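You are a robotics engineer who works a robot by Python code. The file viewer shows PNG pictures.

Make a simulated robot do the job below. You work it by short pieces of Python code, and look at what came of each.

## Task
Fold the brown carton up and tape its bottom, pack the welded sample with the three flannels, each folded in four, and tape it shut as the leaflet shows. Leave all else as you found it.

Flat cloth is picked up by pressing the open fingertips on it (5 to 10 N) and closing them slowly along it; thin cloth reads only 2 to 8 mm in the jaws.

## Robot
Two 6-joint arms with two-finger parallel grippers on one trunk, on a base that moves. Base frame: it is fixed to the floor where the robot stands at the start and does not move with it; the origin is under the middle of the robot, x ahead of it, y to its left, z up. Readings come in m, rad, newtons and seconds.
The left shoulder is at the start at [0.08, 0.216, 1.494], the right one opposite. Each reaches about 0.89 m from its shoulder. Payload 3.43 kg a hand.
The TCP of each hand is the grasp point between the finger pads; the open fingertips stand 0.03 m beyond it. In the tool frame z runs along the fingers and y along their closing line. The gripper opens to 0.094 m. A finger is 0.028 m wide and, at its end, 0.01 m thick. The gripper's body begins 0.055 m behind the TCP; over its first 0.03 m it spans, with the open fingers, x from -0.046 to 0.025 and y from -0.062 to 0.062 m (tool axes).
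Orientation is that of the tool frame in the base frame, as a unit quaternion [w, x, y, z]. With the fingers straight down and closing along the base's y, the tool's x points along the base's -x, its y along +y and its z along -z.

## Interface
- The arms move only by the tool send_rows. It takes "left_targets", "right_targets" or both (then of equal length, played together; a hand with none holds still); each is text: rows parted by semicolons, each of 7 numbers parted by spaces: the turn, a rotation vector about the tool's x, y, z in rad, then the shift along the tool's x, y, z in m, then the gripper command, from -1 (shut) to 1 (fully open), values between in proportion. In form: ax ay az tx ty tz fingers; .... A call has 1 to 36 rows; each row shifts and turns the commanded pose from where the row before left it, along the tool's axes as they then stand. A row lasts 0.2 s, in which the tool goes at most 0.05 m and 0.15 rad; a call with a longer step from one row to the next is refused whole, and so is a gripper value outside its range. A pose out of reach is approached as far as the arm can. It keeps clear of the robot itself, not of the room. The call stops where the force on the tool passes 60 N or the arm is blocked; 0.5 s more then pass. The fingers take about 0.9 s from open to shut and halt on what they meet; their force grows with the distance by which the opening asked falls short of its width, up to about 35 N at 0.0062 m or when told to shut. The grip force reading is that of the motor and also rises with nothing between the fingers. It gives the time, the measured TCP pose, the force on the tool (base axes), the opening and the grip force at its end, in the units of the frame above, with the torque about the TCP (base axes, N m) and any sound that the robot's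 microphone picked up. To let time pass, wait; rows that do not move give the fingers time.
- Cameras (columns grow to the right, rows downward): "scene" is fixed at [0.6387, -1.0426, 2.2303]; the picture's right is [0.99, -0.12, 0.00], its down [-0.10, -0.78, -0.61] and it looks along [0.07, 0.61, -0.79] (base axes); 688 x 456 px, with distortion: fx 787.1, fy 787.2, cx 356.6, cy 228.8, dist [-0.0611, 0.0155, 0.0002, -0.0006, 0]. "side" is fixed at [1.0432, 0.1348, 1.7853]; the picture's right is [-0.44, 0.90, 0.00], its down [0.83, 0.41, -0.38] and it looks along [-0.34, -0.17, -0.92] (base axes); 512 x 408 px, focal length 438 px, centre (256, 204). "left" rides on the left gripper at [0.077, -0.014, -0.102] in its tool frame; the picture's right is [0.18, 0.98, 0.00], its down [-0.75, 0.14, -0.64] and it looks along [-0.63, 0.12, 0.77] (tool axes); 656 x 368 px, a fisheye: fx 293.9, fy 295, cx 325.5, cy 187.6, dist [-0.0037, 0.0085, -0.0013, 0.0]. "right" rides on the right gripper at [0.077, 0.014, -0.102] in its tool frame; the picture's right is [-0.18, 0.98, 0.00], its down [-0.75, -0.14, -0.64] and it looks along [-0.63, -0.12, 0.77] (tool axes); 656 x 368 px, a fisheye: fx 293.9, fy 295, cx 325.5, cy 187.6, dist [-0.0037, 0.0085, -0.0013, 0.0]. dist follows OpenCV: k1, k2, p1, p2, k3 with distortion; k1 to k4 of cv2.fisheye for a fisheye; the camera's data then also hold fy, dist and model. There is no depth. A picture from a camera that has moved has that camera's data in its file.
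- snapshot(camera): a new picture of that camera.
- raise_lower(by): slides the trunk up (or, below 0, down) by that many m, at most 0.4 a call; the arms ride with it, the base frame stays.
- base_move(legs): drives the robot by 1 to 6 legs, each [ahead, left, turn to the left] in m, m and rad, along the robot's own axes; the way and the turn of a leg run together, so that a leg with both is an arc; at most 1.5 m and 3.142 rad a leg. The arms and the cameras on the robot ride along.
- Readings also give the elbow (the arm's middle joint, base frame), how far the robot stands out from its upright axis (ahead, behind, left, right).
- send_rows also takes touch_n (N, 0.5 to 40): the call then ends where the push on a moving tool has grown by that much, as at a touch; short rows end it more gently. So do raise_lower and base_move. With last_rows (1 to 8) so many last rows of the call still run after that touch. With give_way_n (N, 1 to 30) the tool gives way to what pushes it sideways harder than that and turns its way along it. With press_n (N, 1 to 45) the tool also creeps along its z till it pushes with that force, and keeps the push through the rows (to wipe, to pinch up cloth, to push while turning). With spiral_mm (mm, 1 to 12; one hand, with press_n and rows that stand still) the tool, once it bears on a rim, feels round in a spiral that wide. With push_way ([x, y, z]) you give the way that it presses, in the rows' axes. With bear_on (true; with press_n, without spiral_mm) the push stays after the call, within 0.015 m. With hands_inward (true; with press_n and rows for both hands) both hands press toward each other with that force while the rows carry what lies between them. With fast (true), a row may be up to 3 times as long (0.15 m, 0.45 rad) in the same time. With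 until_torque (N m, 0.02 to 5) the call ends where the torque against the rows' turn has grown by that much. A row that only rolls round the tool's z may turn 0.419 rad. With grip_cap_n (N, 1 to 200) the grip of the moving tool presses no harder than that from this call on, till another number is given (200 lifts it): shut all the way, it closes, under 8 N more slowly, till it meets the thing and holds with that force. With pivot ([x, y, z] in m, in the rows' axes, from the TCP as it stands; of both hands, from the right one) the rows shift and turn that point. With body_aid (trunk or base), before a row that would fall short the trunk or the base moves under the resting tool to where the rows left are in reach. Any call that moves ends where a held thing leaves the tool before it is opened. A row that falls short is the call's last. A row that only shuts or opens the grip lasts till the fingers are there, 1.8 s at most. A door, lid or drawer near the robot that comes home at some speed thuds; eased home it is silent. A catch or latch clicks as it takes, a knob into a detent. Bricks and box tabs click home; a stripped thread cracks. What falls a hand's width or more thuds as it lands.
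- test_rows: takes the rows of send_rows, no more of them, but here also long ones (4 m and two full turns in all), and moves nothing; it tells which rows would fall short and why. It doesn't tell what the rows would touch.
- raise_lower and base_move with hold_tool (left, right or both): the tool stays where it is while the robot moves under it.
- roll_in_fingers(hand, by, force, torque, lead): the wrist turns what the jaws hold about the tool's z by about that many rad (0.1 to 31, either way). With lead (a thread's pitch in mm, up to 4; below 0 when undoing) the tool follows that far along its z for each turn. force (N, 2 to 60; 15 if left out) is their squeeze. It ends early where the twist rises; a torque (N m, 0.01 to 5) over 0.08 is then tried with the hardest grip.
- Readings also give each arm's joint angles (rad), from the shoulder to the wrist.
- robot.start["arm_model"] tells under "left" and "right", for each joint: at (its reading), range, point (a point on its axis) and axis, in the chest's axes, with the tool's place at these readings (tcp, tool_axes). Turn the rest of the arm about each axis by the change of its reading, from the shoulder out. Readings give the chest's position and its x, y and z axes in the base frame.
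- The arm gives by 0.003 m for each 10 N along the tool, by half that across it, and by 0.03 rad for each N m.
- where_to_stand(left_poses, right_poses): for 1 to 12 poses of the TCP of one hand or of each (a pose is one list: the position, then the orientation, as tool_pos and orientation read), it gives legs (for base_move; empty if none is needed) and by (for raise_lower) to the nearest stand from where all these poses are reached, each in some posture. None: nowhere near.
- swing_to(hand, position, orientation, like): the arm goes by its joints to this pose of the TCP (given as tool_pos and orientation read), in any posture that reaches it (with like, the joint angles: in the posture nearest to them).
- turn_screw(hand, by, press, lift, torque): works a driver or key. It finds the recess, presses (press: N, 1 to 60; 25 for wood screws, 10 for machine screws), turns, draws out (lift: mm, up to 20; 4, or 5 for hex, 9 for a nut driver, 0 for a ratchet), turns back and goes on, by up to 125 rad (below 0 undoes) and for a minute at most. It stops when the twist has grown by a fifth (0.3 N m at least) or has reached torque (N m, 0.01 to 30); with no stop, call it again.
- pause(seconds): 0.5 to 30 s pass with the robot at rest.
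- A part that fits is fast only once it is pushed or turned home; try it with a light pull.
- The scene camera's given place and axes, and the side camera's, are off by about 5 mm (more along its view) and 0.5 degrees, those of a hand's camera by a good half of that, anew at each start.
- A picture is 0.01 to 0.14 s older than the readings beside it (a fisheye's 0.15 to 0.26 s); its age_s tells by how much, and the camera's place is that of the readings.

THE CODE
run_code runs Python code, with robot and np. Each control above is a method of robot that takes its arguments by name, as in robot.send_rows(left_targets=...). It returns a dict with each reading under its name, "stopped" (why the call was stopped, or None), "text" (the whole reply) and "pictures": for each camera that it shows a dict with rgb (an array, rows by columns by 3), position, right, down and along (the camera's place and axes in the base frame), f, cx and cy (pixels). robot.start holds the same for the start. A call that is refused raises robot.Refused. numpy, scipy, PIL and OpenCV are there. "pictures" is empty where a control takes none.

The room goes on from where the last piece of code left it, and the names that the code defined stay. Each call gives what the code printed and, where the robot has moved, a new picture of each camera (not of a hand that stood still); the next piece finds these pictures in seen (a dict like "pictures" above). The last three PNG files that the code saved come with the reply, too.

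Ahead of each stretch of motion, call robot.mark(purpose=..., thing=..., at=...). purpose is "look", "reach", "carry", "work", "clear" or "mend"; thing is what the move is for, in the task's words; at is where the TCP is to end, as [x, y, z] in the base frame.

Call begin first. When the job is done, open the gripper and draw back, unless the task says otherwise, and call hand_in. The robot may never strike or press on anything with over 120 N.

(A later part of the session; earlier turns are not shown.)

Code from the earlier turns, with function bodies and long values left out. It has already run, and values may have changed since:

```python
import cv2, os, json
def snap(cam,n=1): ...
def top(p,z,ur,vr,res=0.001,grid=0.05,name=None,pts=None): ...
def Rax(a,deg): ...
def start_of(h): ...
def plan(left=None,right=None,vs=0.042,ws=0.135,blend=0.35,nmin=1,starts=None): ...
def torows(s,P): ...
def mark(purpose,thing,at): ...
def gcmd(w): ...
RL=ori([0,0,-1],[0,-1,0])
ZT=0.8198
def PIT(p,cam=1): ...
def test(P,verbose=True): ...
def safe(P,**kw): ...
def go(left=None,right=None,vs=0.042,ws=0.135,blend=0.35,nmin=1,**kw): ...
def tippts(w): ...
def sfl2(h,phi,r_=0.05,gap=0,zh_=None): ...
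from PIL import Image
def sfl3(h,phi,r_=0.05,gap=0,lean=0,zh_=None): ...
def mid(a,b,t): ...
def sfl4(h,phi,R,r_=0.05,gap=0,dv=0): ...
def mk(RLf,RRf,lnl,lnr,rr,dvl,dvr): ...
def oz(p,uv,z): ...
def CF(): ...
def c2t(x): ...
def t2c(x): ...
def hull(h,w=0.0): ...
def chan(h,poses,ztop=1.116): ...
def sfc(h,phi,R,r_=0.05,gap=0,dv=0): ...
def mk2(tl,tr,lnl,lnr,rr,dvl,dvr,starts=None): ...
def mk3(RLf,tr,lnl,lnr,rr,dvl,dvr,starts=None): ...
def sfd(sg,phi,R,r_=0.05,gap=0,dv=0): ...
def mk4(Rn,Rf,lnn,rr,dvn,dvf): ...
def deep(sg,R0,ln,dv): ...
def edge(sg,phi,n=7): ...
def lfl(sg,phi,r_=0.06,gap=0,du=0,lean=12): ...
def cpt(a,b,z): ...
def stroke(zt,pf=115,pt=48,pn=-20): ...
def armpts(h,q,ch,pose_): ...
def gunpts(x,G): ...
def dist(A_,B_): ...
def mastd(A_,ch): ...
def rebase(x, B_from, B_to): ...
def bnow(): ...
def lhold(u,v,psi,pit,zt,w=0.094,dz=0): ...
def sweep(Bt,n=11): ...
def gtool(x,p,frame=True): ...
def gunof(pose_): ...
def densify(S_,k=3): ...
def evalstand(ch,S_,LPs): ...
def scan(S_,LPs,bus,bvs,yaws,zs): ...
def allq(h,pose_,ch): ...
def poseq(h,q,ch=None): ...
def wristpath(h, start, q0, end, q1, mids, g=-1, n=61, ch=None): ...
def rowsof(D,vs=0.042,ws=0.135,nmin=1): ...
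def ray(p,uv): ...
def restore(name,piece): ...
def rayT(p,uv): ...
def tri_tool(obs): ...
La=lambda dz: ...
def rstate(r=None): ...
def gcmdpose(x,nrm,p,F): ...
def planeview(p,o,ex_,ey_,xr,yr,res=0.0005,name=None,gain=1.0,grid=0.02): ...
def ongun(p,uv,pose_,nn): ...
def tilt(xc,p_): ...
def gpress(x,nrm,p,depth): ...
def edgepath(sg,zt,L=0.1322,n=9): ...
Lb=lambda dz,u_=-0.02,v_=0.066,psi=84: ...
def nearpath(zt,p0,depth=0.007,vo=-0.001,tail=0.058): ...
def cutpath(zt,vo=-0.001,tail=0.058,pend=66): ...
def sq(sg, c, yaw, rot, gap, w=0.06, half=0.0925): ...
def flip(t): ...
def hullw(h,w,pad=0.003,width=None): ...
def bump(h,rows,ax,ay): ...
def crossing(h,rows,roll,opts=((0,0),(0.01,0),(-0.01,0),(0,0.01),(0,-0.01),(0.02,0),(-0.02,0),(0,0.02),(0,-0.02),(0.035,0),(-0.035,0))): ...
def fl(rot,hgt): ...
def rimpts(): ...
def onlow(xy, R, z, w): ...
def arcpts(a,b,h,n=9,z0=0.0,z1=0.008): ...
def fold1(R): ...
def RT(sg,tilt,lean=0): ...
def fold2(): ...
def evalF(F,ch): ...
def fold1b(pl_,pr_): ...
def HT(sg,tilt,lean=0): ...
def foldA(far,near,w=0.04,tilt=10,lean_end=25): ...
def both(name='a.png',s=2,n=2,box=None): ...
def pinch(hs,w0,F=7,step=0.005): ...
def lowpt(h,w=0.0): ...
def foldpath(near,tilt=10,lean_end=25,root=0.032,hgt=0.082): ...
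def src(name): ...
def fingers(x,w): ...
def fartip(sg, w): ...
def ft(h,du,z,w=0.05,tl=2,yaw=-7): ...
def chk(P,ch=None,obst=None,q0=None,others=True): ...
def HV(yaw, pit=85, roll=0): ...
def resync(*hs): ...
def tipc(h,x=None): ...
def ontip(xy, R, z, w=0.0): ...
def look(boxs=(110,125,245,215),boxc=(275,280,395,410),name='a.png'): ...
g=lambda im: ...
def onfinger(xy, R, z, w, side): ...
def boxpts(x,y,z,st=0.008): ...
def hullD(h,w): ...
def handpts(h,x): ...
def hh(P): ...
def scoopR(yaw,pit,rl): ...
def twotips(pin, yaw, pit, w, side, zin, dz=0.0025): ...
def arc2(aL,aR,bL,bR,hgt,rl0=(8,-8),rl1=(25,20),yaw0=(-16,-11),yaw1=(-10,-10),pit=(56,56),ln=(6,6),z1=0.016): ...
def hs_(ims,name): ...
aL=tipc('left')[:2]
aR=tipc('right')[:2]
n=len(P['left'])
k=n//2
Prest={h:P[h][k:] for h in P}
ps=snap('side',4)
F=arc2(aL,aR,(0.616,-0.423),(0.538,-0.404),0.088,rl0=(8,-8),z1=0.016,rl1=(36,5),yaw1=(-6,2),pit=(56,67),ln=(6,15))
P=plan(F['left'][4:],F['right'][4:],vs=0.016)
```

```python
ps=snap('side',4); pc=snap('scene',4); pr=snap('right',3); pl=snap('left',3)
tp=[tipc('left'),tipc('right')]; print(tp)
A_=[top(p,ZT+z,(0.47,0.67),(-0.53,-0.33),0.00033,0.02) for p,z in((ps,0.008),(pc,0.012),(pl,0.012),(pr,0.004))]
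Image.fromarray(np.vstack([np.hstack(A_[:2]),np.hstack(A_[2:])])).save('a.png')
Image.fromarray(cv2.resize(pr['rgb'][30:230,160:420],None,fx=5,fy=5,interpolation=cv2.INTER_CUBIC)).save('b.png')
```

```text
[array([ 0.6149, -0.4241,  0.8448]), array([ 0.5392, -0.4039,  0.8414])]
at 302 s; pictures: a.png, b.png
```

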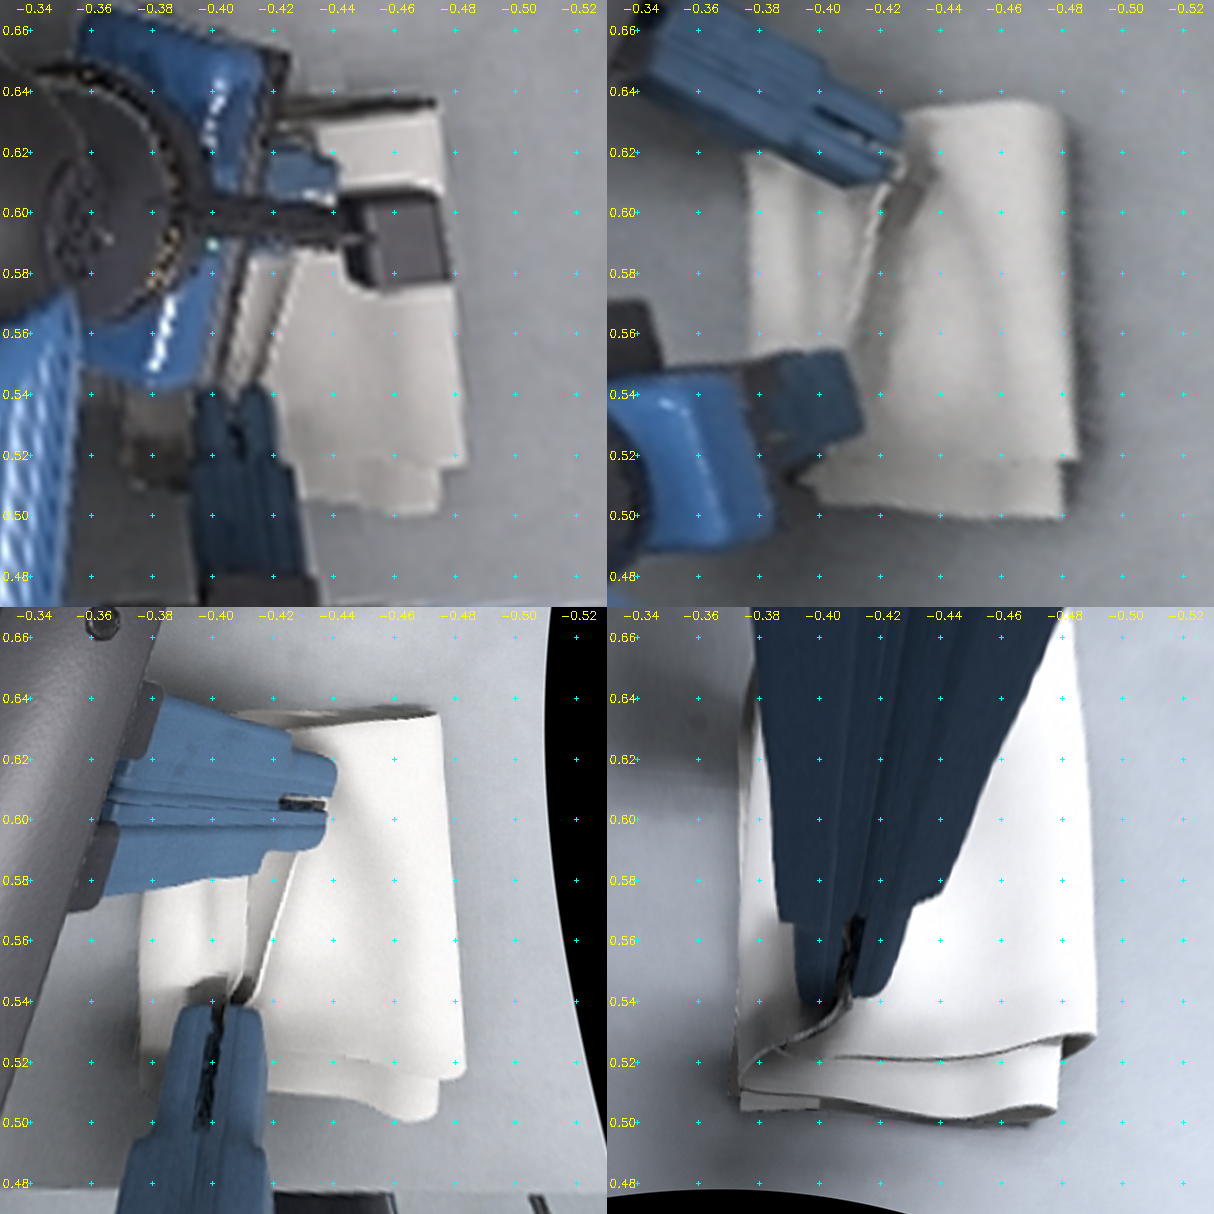

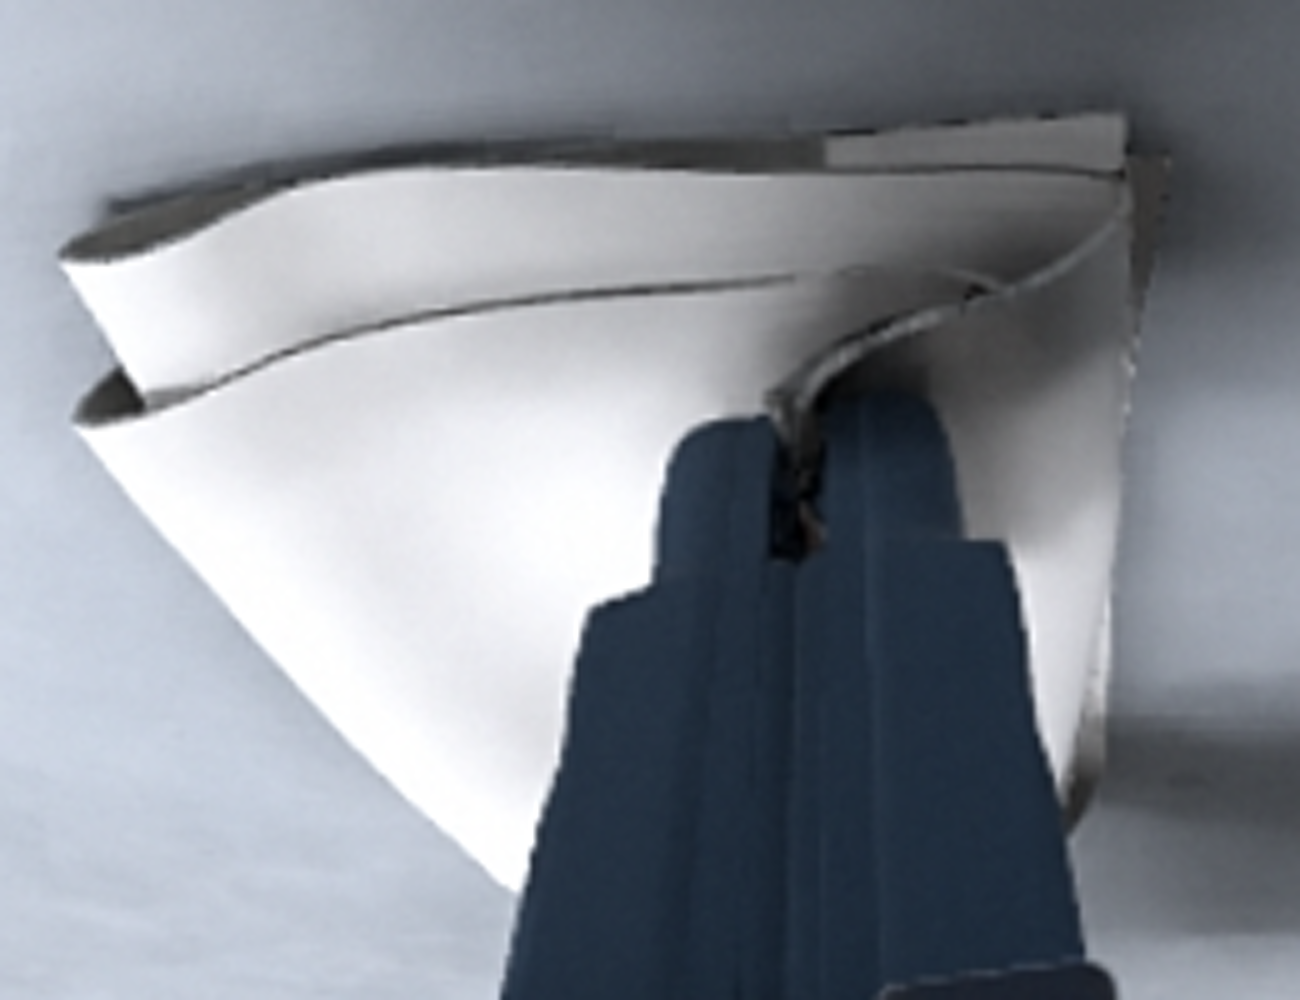

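```python
def two(u,v,z,rl,pit,ln,yaw=(-6,0),d=(0.078,-0.019),g=-1):
    L=ontip((u+d[0],v+d[1]),Rax('z',yaw[0])@Rax('u',-rl[0])@Rax('v',ln)@RL,ZT+z); R=ontip((u,v),Rax('z',yaw[1])@Rax('u',-rl[1])@PIT(pit),ZT+z)
    return L[:2]+(g,),R[:2]+(g,)
resync()
S=[two(0.536,-0.435,0.058,(36,6),66,14),two(0.534,-0.478,0.102,(36,10),63,11),two(0.533,-0.502,0.104,(36,14),62,10),two(0.532,-0.522,0.086,(36,18),62,10)]
P=plan([s[0] for s in S],[s[1] for s in S],vs=0.02); chk(P); print(hh(P).min())
mark('mend','white flannel',S[-1][1][0]); r=safe(P)
def views(ur,vr,zs=(0.008,0.012,0.012,0.004),res=0.00033,name='a.png',cams_=('side','scene','left','right')):
    A_=[top(snap(c,3),ZT+z,ur,vr,res,0.02) for c,z in zip(cams_,zs)]
    if len(A_)==4: Image.fromarray(np.vstack([np.hstack(A_[:2]),np.hstack(A_[2:])])).save(name)
    else: Image.fromarray(np.hstack(A_)).save(name)
views((0.47,0.67),(-0.56,-0.36))
Image.fromarray(cv2.resize(snap('right',3)['rgb'][0:200,200:520],None,fx=4,fy=4,interpolation=cv2.INTER_CUBIC)).save('b.png')
```

```text
left mar [1.47 1.33 1.04 2.21 0.33 1.2 ]  min|q6| 1.55 maxdq 0.08 Dmax 0.623 end [-0.4   0.21  1.34  0.65 -1.55  1.8 ] | carton 0.049@0 mast 0.087 lowest 0.0215
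right mar [0.86 0.9  0.64 2.29 0.42 1.98]  min|q6| 1.34 maxdq 0.08 Dmax 0.542 end [-0.95 -0.25  1.88 -0.57 -1.57  0.85] | carton 0.113@0 mast 0.036 lowest 0.0216
arms 0.016@9 of 10 (end 0.016)
0.023
t=304.4 stopped=None
 l p=[ 0.6177 -0.5241  0.9397] F=[-3.2  1.  -0.9] T=[-0.07  0.07  0.17] gap=0.0024 fg=35.2 q=[-0.4   0.22  1.34  0.65 -1.56  1.8 ] dev=[0.7 0.2 0.8] 0.010
 r p=[ 0.5183 -0.5135  0.9395] F=[1.  1.  1.6] T=[-0.08 -0.29  0.23] gap=0.0029 fg=5.2 q=[-0.95 -0.25  1.88 -0.57 -1.57  0.85] dev=[ 0.4  0.3 -0.4] 0.004
 left joints allow a turn about the tool's z of: [4.712, -1.222] | right joints allow a turn about the tool's z of: [2.094, -3.84] | stops so far: 2, the hardest at 78 N
at 305 s; pictures: scene, right, left, side, a.png, b.png
```

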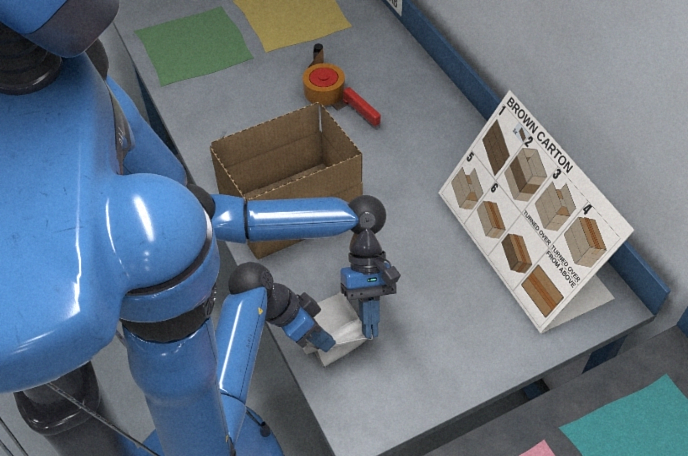

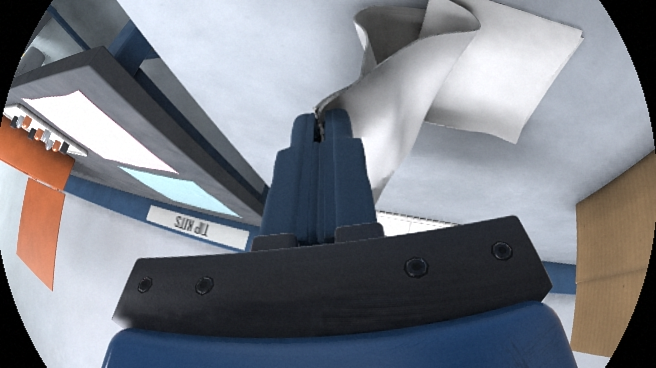

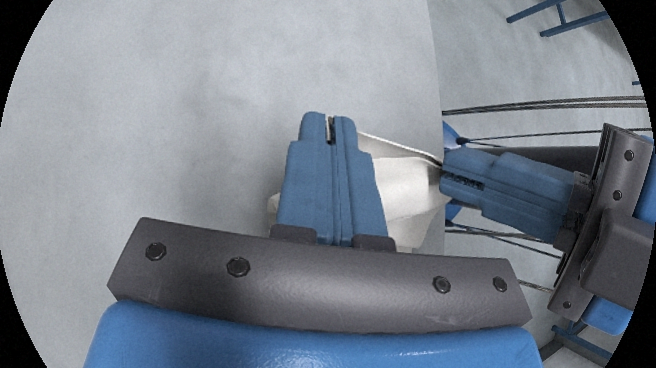

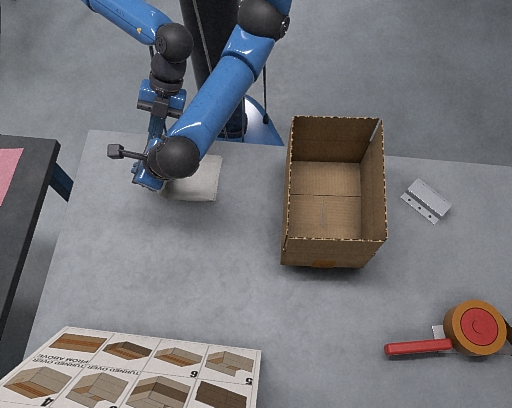

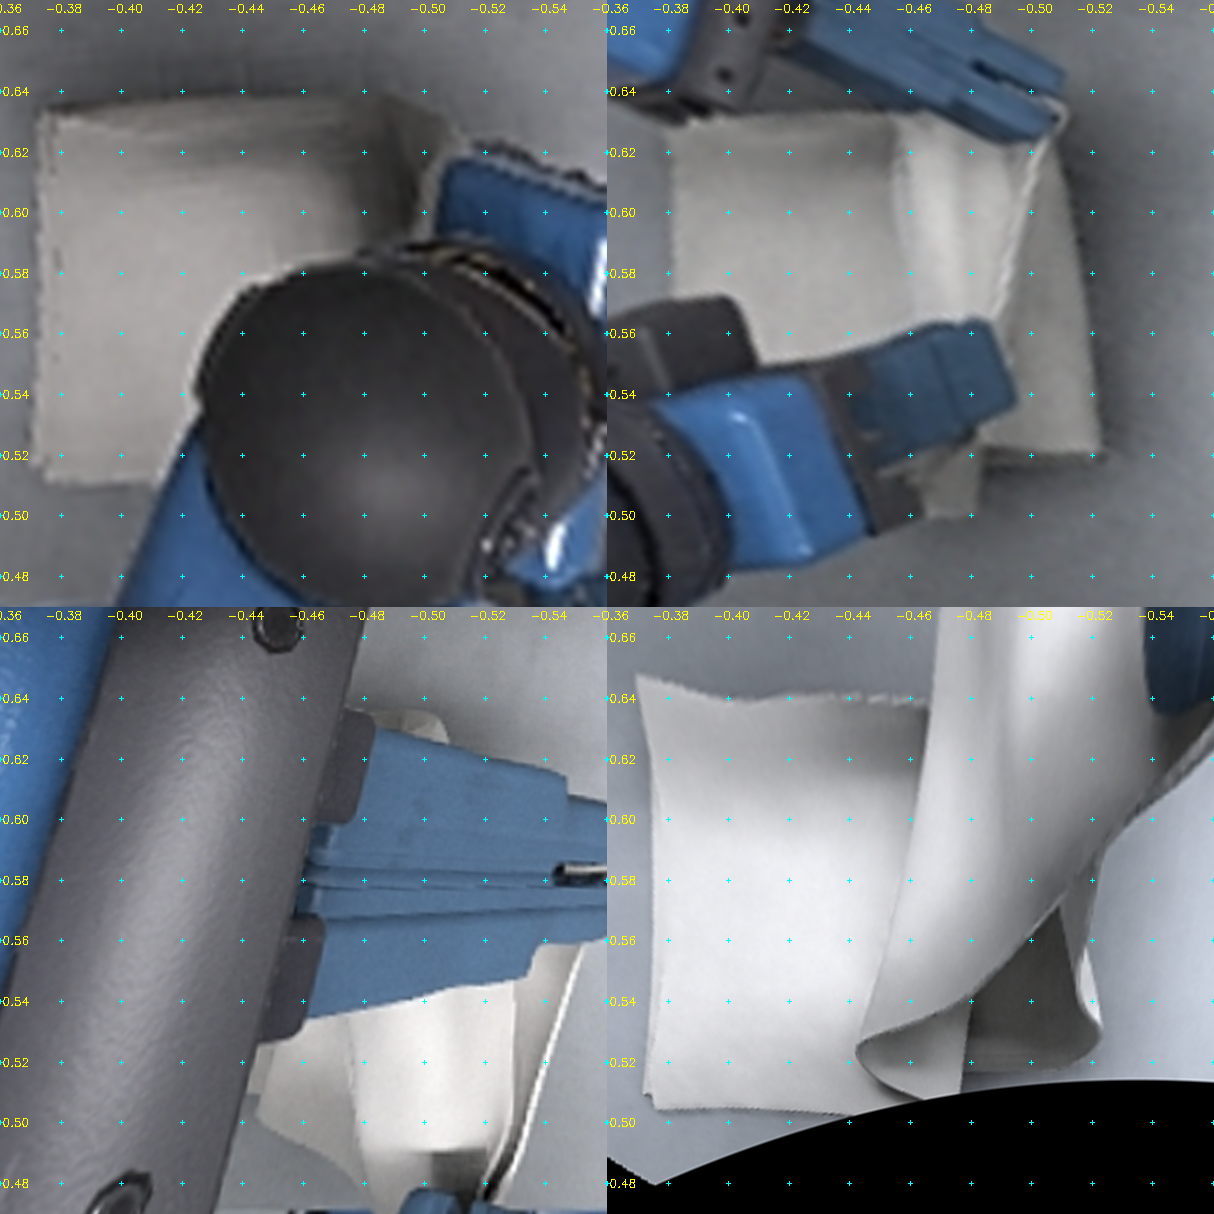

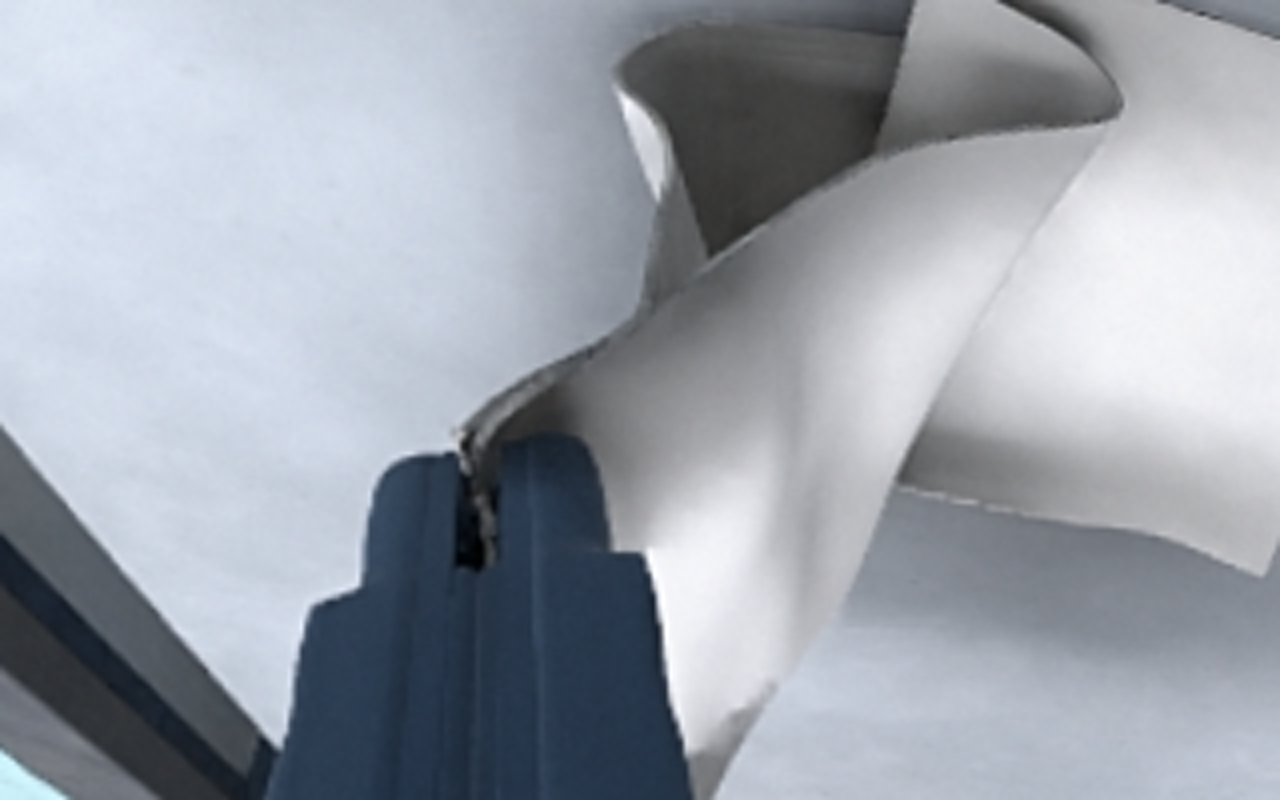

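```python
S=[two(0.532,-0.538,0.104,(36,18),62,10),two(0.532,-0.552,0.114,(36,18),62,10)]
P=plan([s[0] for s in S],[s[1] for s in S],vs=0.016); chk(P)
mark('mend','white flannel',S[-1][1][0]); r=safe(P)
views((0.47,0.67),(-0.57,-0.36),cams_=('side','scene'),zs=(0.006,0.006))
Image.fromarray(cv2.resize(snap('right',3)['rgb'][0:200,230:600],None,fx=3.5,fy=3.5,interpolation=cv2.INTER_CUBIC)).save('b.png')
```

```text
left mar [1.41 1.37 1.18 2.21 0.43 1.1 ]  min|q6| 1.56 maxdq 0.03 Dmax 0.577 end [-0.46  0.24  1.39  0.65 -1.58  1.9 ] | carton 0.119@0 mast 0.086 lowest 0.0920
right mar [0.93 0.83 0.54 2.29 0.42 2.17]  min|q6| 1.57 maxdq 0.05 Dmax 0.455 end [-0.88 -0.32  2.02 -0.57 -1.59  0.75] | carton 0.209@0 mast 0.048 lowest 0.0927
arms 0.016@0 of 4 (end 0.016)
t=305.9 stopped=None
 l p=[ 0.6175 -0.5539  0.9677] F=[-2.6  0.4 -0.2] T=[-0.05  0.21 -0.04] gap=0.0024 fg=34.9 q=[-0.46  0.25  1.38  0.65 -1.59  1.9 ] dev=[0.5 0.4 0.8] 0.010
 r p=[ 0.5179 -0.5439  0.9677] F=[ 2.7  0.5 -1.4] T=[-0.01 -0.17  0.17] gap=0.0029 fg=4.8 q=[-0.88 -0.32  2.02 -0.56 -1.59  0.75] dev=[-0.1 -0.1 -0.2] 0.005
 left joints allow a turn about the tool's z of: [4.887, -1.047] | right joints allow a turn about the tool's z of: [2.269, -3.665] | stops so far: 2, the hardest at 78 N
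at 306 s; pictures: scene, right, left, side, a.png, b.png
```

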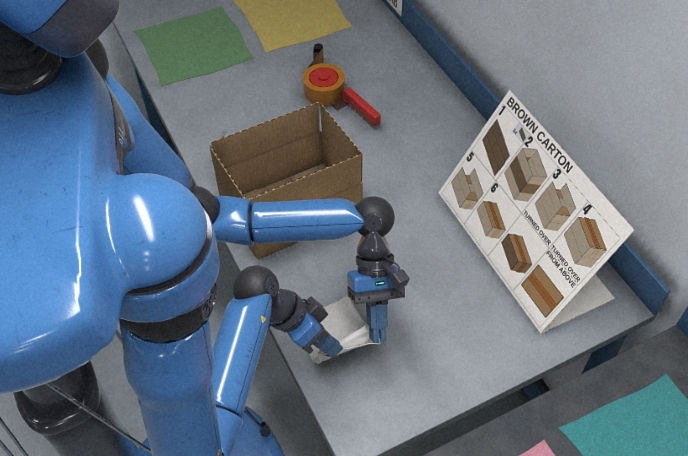

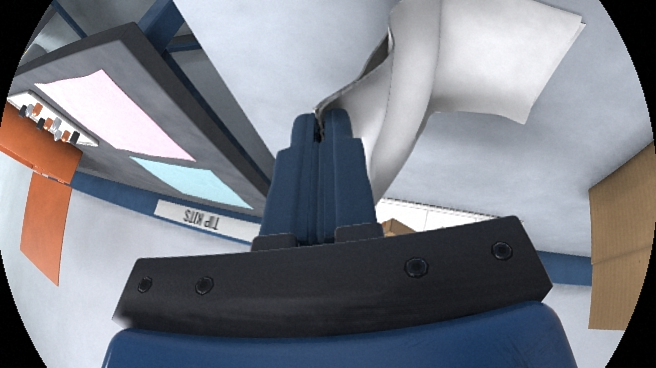

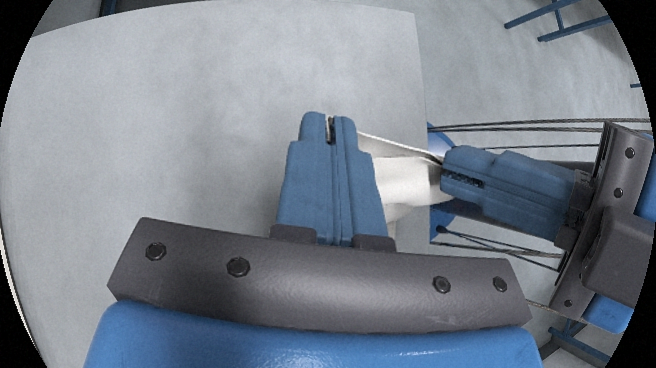

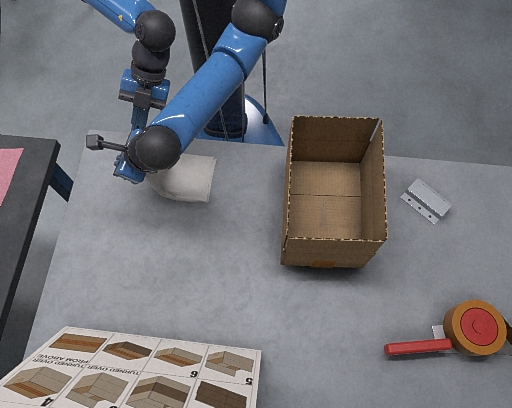

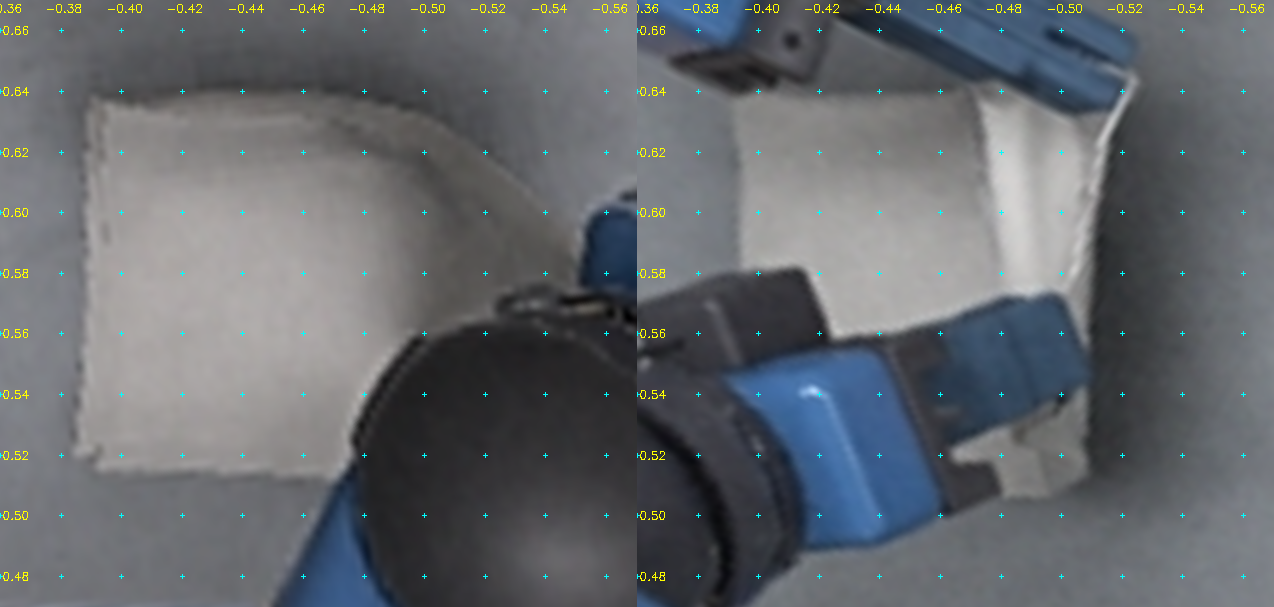

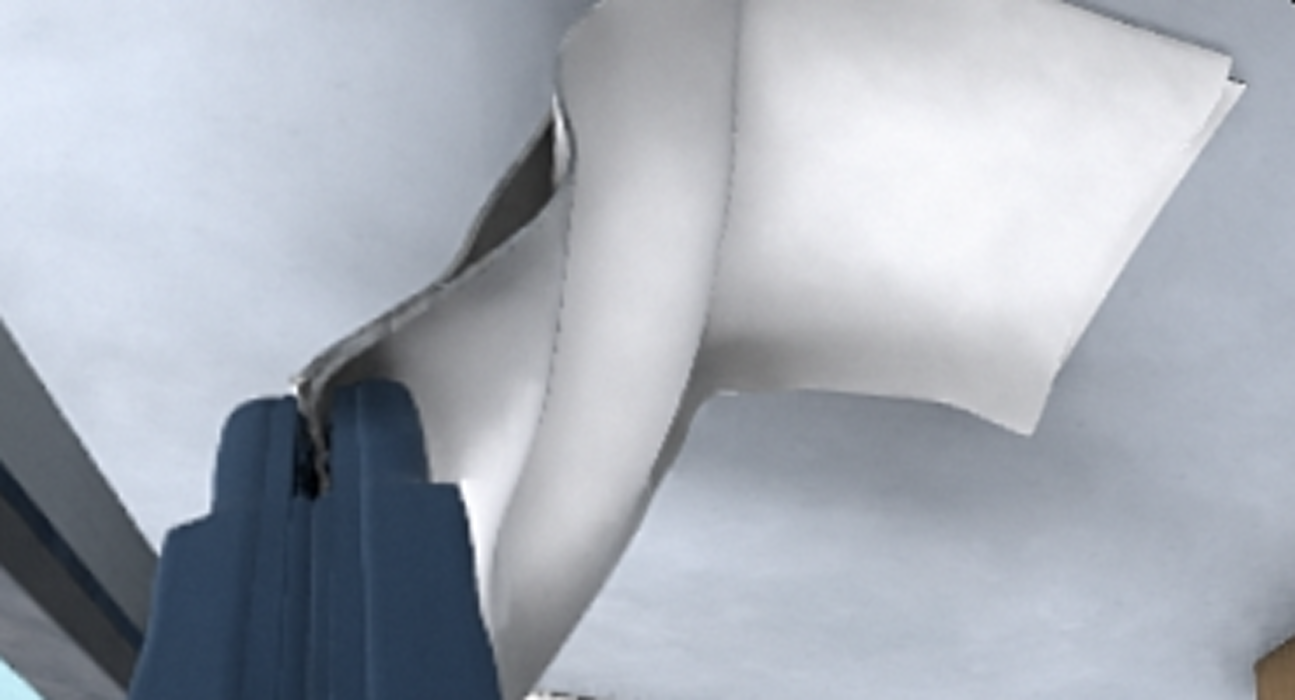

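```python
Y=(-3,3); D=(0.079,-0.014)
S=[two(0.534,-0.546,0.092,(38,20),62,10,Y,D),two(0.536,-0.518,0.068,(42,24),63,11,Y,D),two(0.538,-0.485,0.044,(45,26),65,13,Y,D),two(0.539,-0.462,0.030,(46,24),67,15,Y,D)]
P=plan([s[0] for s in S],[s[1] for s in S],vs=0.016); chk(P); print(hh(P).min())
mark('work','white flannel',S[-1][1][0]); r=safe(P)
views((0.47,0.67),(-0.56,-0.36))
Image.fromarray(cv2.resize(snap('right',3)['rgb'][0:200,180:520],None,fx=3.8,fy=3.8,interpolation=cv2.INTER_CUBIC)).save('b.png')
```

```text
left mar [1.41 1.36 0.95 2.05 0.44 1.11]  min|q6| 1.49 maxdq 0.06 Dmax 0.634 end [-0.17  0.27  0.99  0.81 -1.53  1.43] | carton 0.056@10 mast 0.086 lowest 0.0307
right mar [0.83 0.83 0.56 2.24 0.41 2.08]  min|q6| 1.55 maxdq 0.06 Dmax 0.553 end [-1.04 -0.02  1.48 -0.56 -1.57  0.93] | carton 0.132@10 mast 0.032 lowest 0.0316
arms 0.016@0 of 11 (end 0.019)
0.026
t=308.7 stopped=None
 l p=[ 0.6264 -0.4557  0.8808] F=[-4.3  0.2  0.5] T=[-0.   -0.06  0.2 ] gap=0.0024 fg=35.3 q=[-0.17  0.27  0.98  0.82 -1.53  1.43] dev=[-0.5 -0.1 -0.7] 0.008
 r p=[ 0.5268 -0.4518  0.8831] F=[ 2.9 -1.3  0.6] T=[ 0.28 -0.04  0.37] gap=0.0029 fg=5.4 q=[-1.04 -0.02  1.48 -0.56 -1.57  0.92] dev=[ 0.1 -0.4 -0.6] 0.007
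 left joints allow a turn about the tool's z of: [4.363, -1.571] | right joints allow a turn about the tool's z of: [2.094, -3.84] | stops so far: 2, the hardest at 78 N
at 309 s; pictures: scene, right, left, side, a.png, b.png
```

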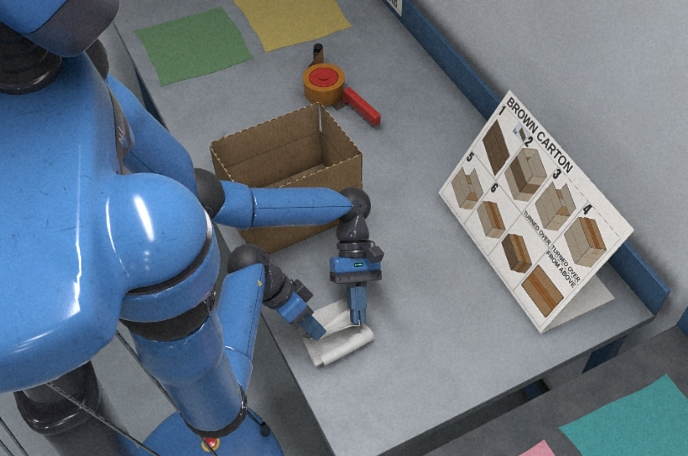

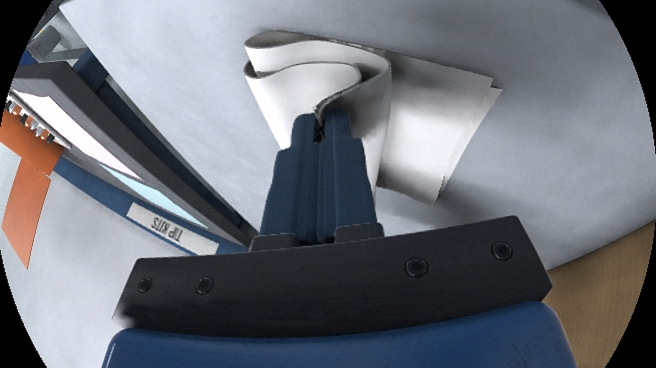

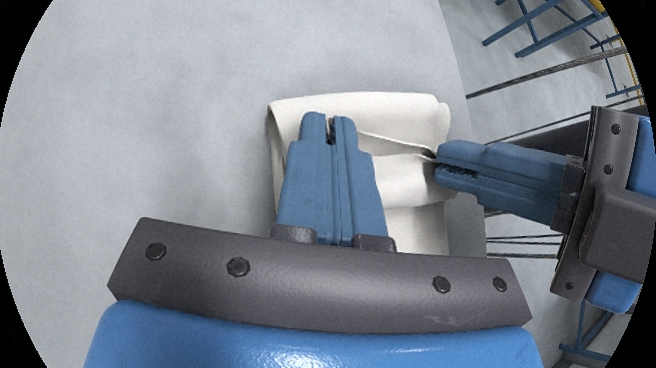

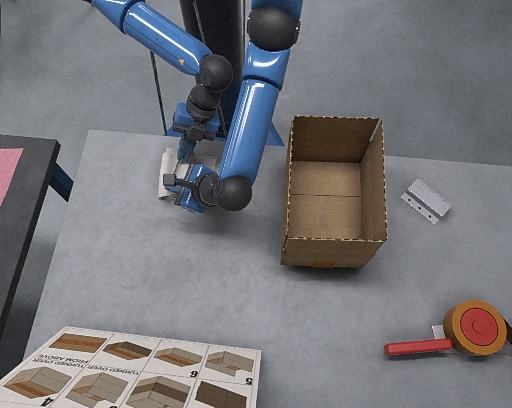

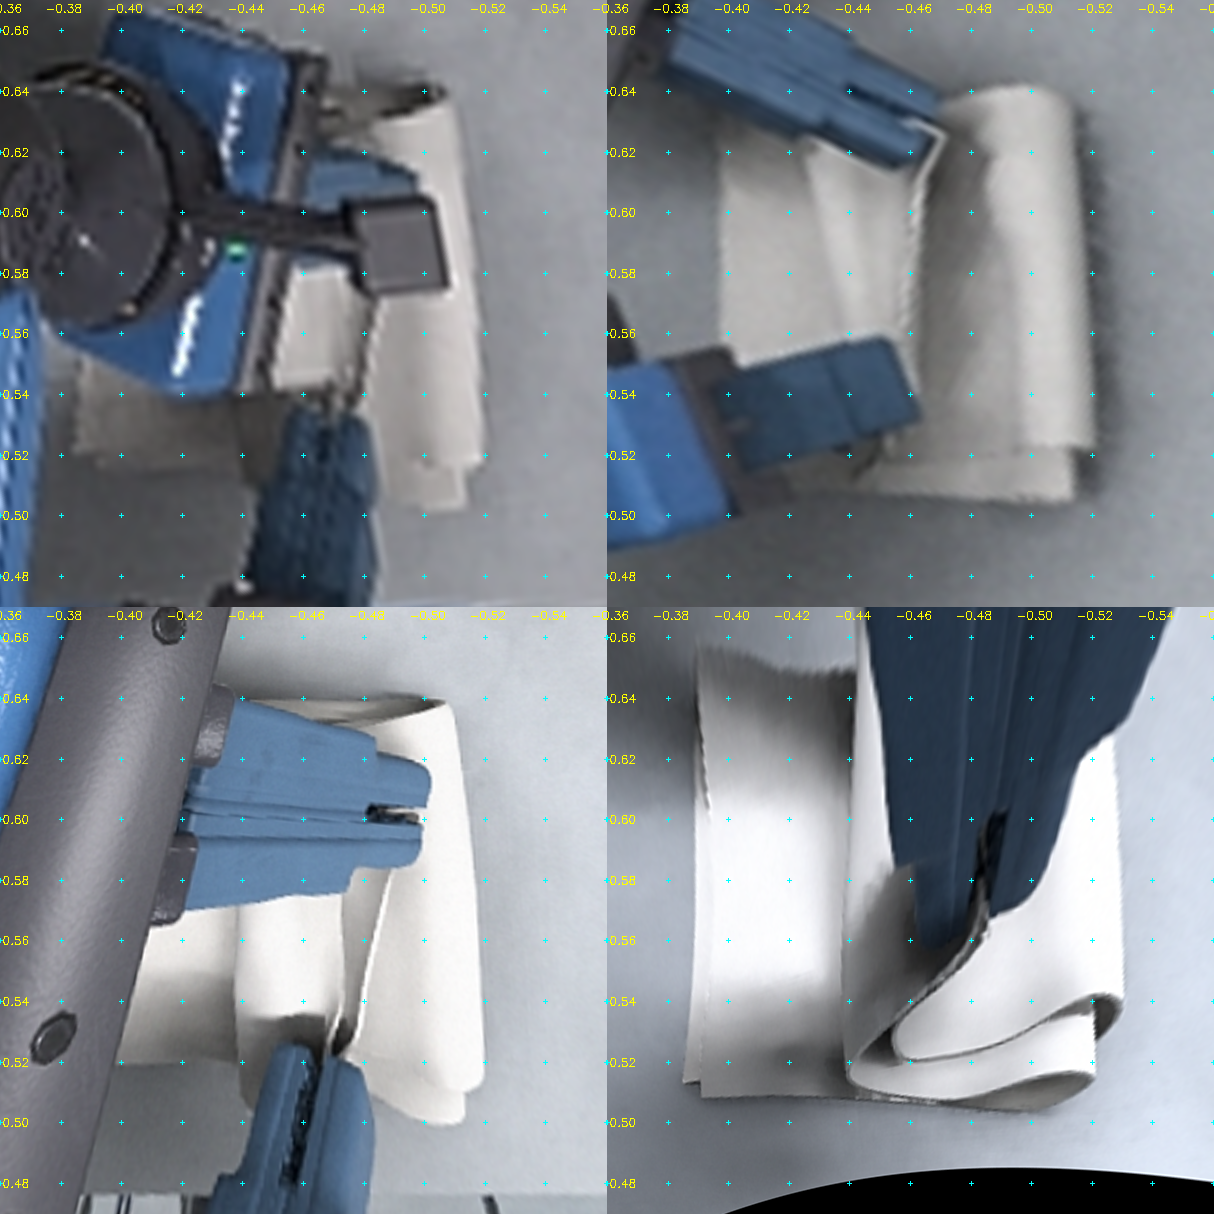

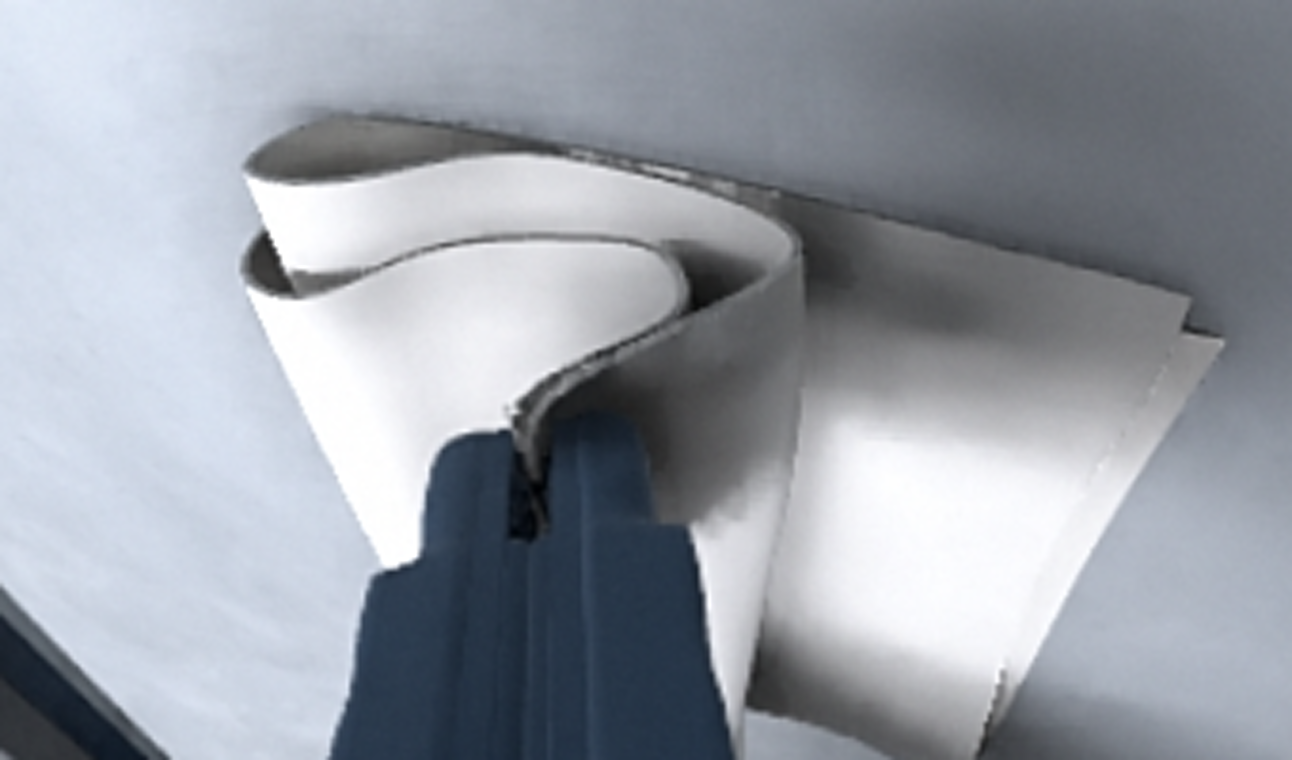

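```python
S=[two(0.538,-0.440,0.027,(44,20),67,15,(-1,5),(0.080,-0.024))]
P=plan([s[0] for s in S],[s[1] for s in S],vs=0.012); chk(P)
mark('work','white flannel',S[-1][1][0]); r=safe(P,quiet=True)
S=[two(0.538,-0.440,0.033,(44,20),67,15,(-1,5),(0.080,-0.024),g=gcmd(0.016))]
if not r['bad']: mark('clear','white flannel',S[-1][1][0]); r=go([S[0][0]],[S[0][1]],nmin=3)
views((0.47,0.67),(-0.56,-0.36))
Image.fromarray(cv2.resize(snap('right',3)['rgb'][0:200,180:520],None,fx=3.8,fy=3.8,interpolation=cv2.INTER_CUBIC)).save('b.png')
```

```text
left mar [1.7  1.4  0.98 2.07 0.48 1.53]  min|q6| 1.53 maxdq 0.02 Dmax 0.631 end [-0.16  0.24  1.04  0.78 -1.53  1.47] | carton 0.049@1 mast 0.087 lowest 0.0277
right mar [0.82 1.14 1.08 2.32 0.46 2.07]  min|q6| 1.52 maxdq 0.03 Dmax 0.553 end [-1.05 -0.01  1.48 -0.53 -1.52  0.93] | carton 0.119@1 mast 0.030 lowest 0.0284
arms 0.018@1 of 2 (end 0.018)
TEST: right hand would fall short: row 2 (row 2: the arm would meet the robot's body; short by 0.009 m and 0.035 rad; no clear posture reaches the last pose from here; it does with the base 0.0 m ahead and 0.1 to the left; it does with the tool turned by [-0.105, 0.227, -0.087] rad about the base axes; with body_aid the robot looks for a place from which the rows are in reach)
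not run
at 309 s; pictures: scene, side, a.png, b.png
```

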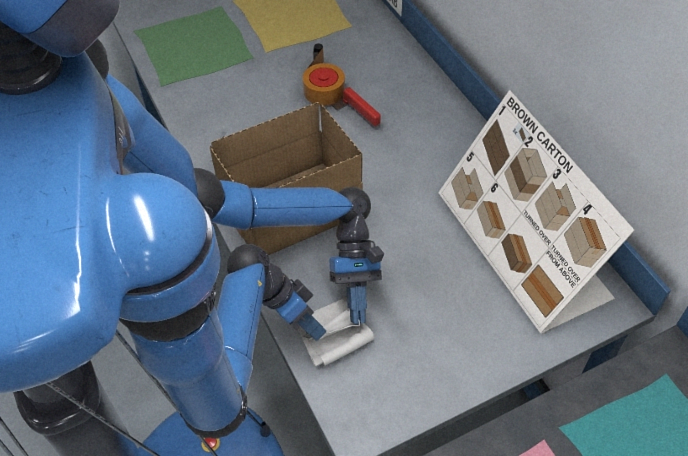

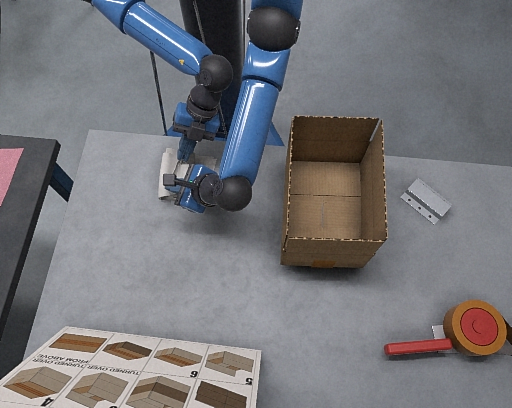

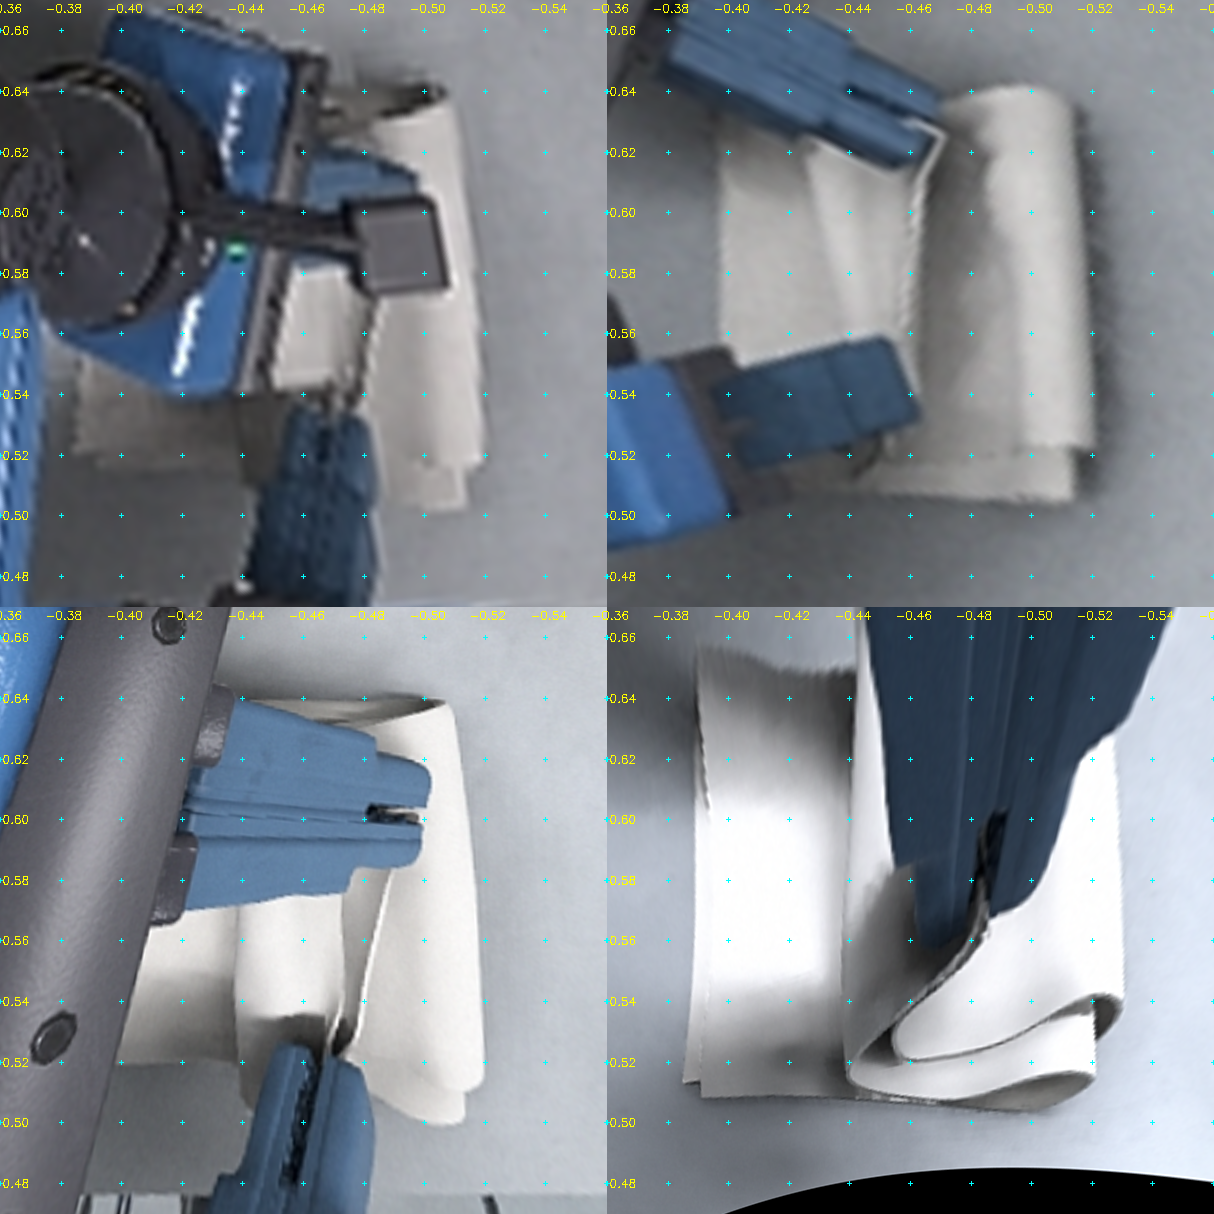

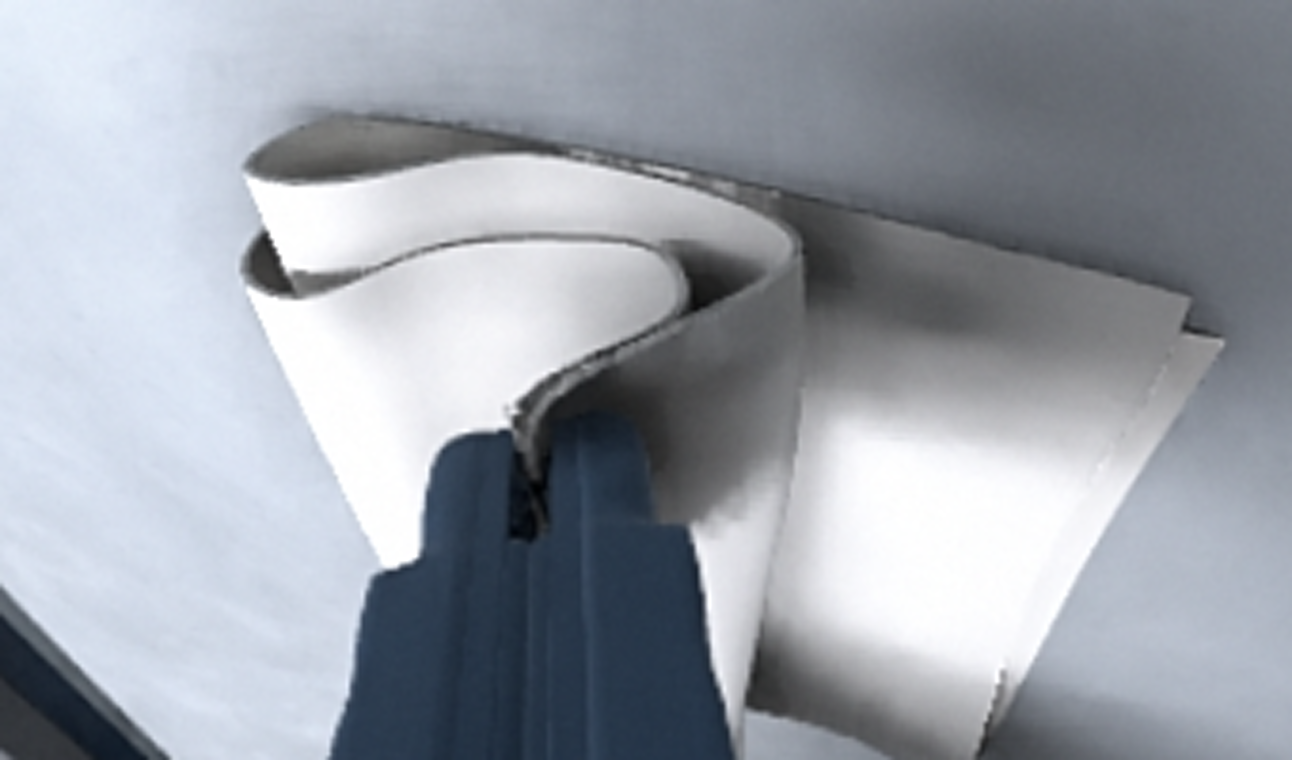

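```python
S=[two(0.538,-0.442,0.027,(44,16),68,15,(-1,5),(0.080,-0.023))]
P=plan([s[0] for s in S],[s[1] for s in S],vs=0.012)
mark('work','white flannel',S[-1][1][0]); r=safe(P,quiet=True)
S=[two(0.538,-0.442,0.031,(44,16),68,15,(-1,5),(0.080,-0.023),g=gcmd(0.016))]
if not r['bad']:
    mark('clear','white flannel',S[-1][1][0]); r=go([S[0][0]],[S[0][1]],nmin=3)
    views((0.47,0.67),(-0.56,-0.36))
    Image.fromarray(cv2.resize(snap('right',3)['rgb'][0:200,180:520],None,fx=3.8,fy=3.8,interpolation=cv2.INTER_CUBIC)).save('b.png')
```

```text
t=310.3 stopped=None
 l p=[ 0.6273 -0.4456  0.8829] F=[-0.6  1.2 -1.9] T=[-0.41  0.26  0.29] gap=0.0165 fg=0.2 q=[-0.16  0.25  1.04  0.78 -1.54  1.48] dev=[ 1.2 -0.6  0. ] 0.008
 r p=[ 0.5253 -0.4363  0.8839] F=[-1.7  0.1  0. ] T=[ 0.12 -0.29  0.11] gap=0.0158 fg=0.0 q=[-1.01 -0.05  1.55 -0.47 -1.49  0.9 ] dev=[-0.8 -1.  -1. ] 0.010
 left joints allow a turn about the tool's z of: [4.363, -1.396] | right joints allow a turn about the tool's z of: [2.094, -3.84] | stops so far: 2, the hardest at 78 N
at 310 s; pictures: scene, right, left, side, a.png, b.png
```

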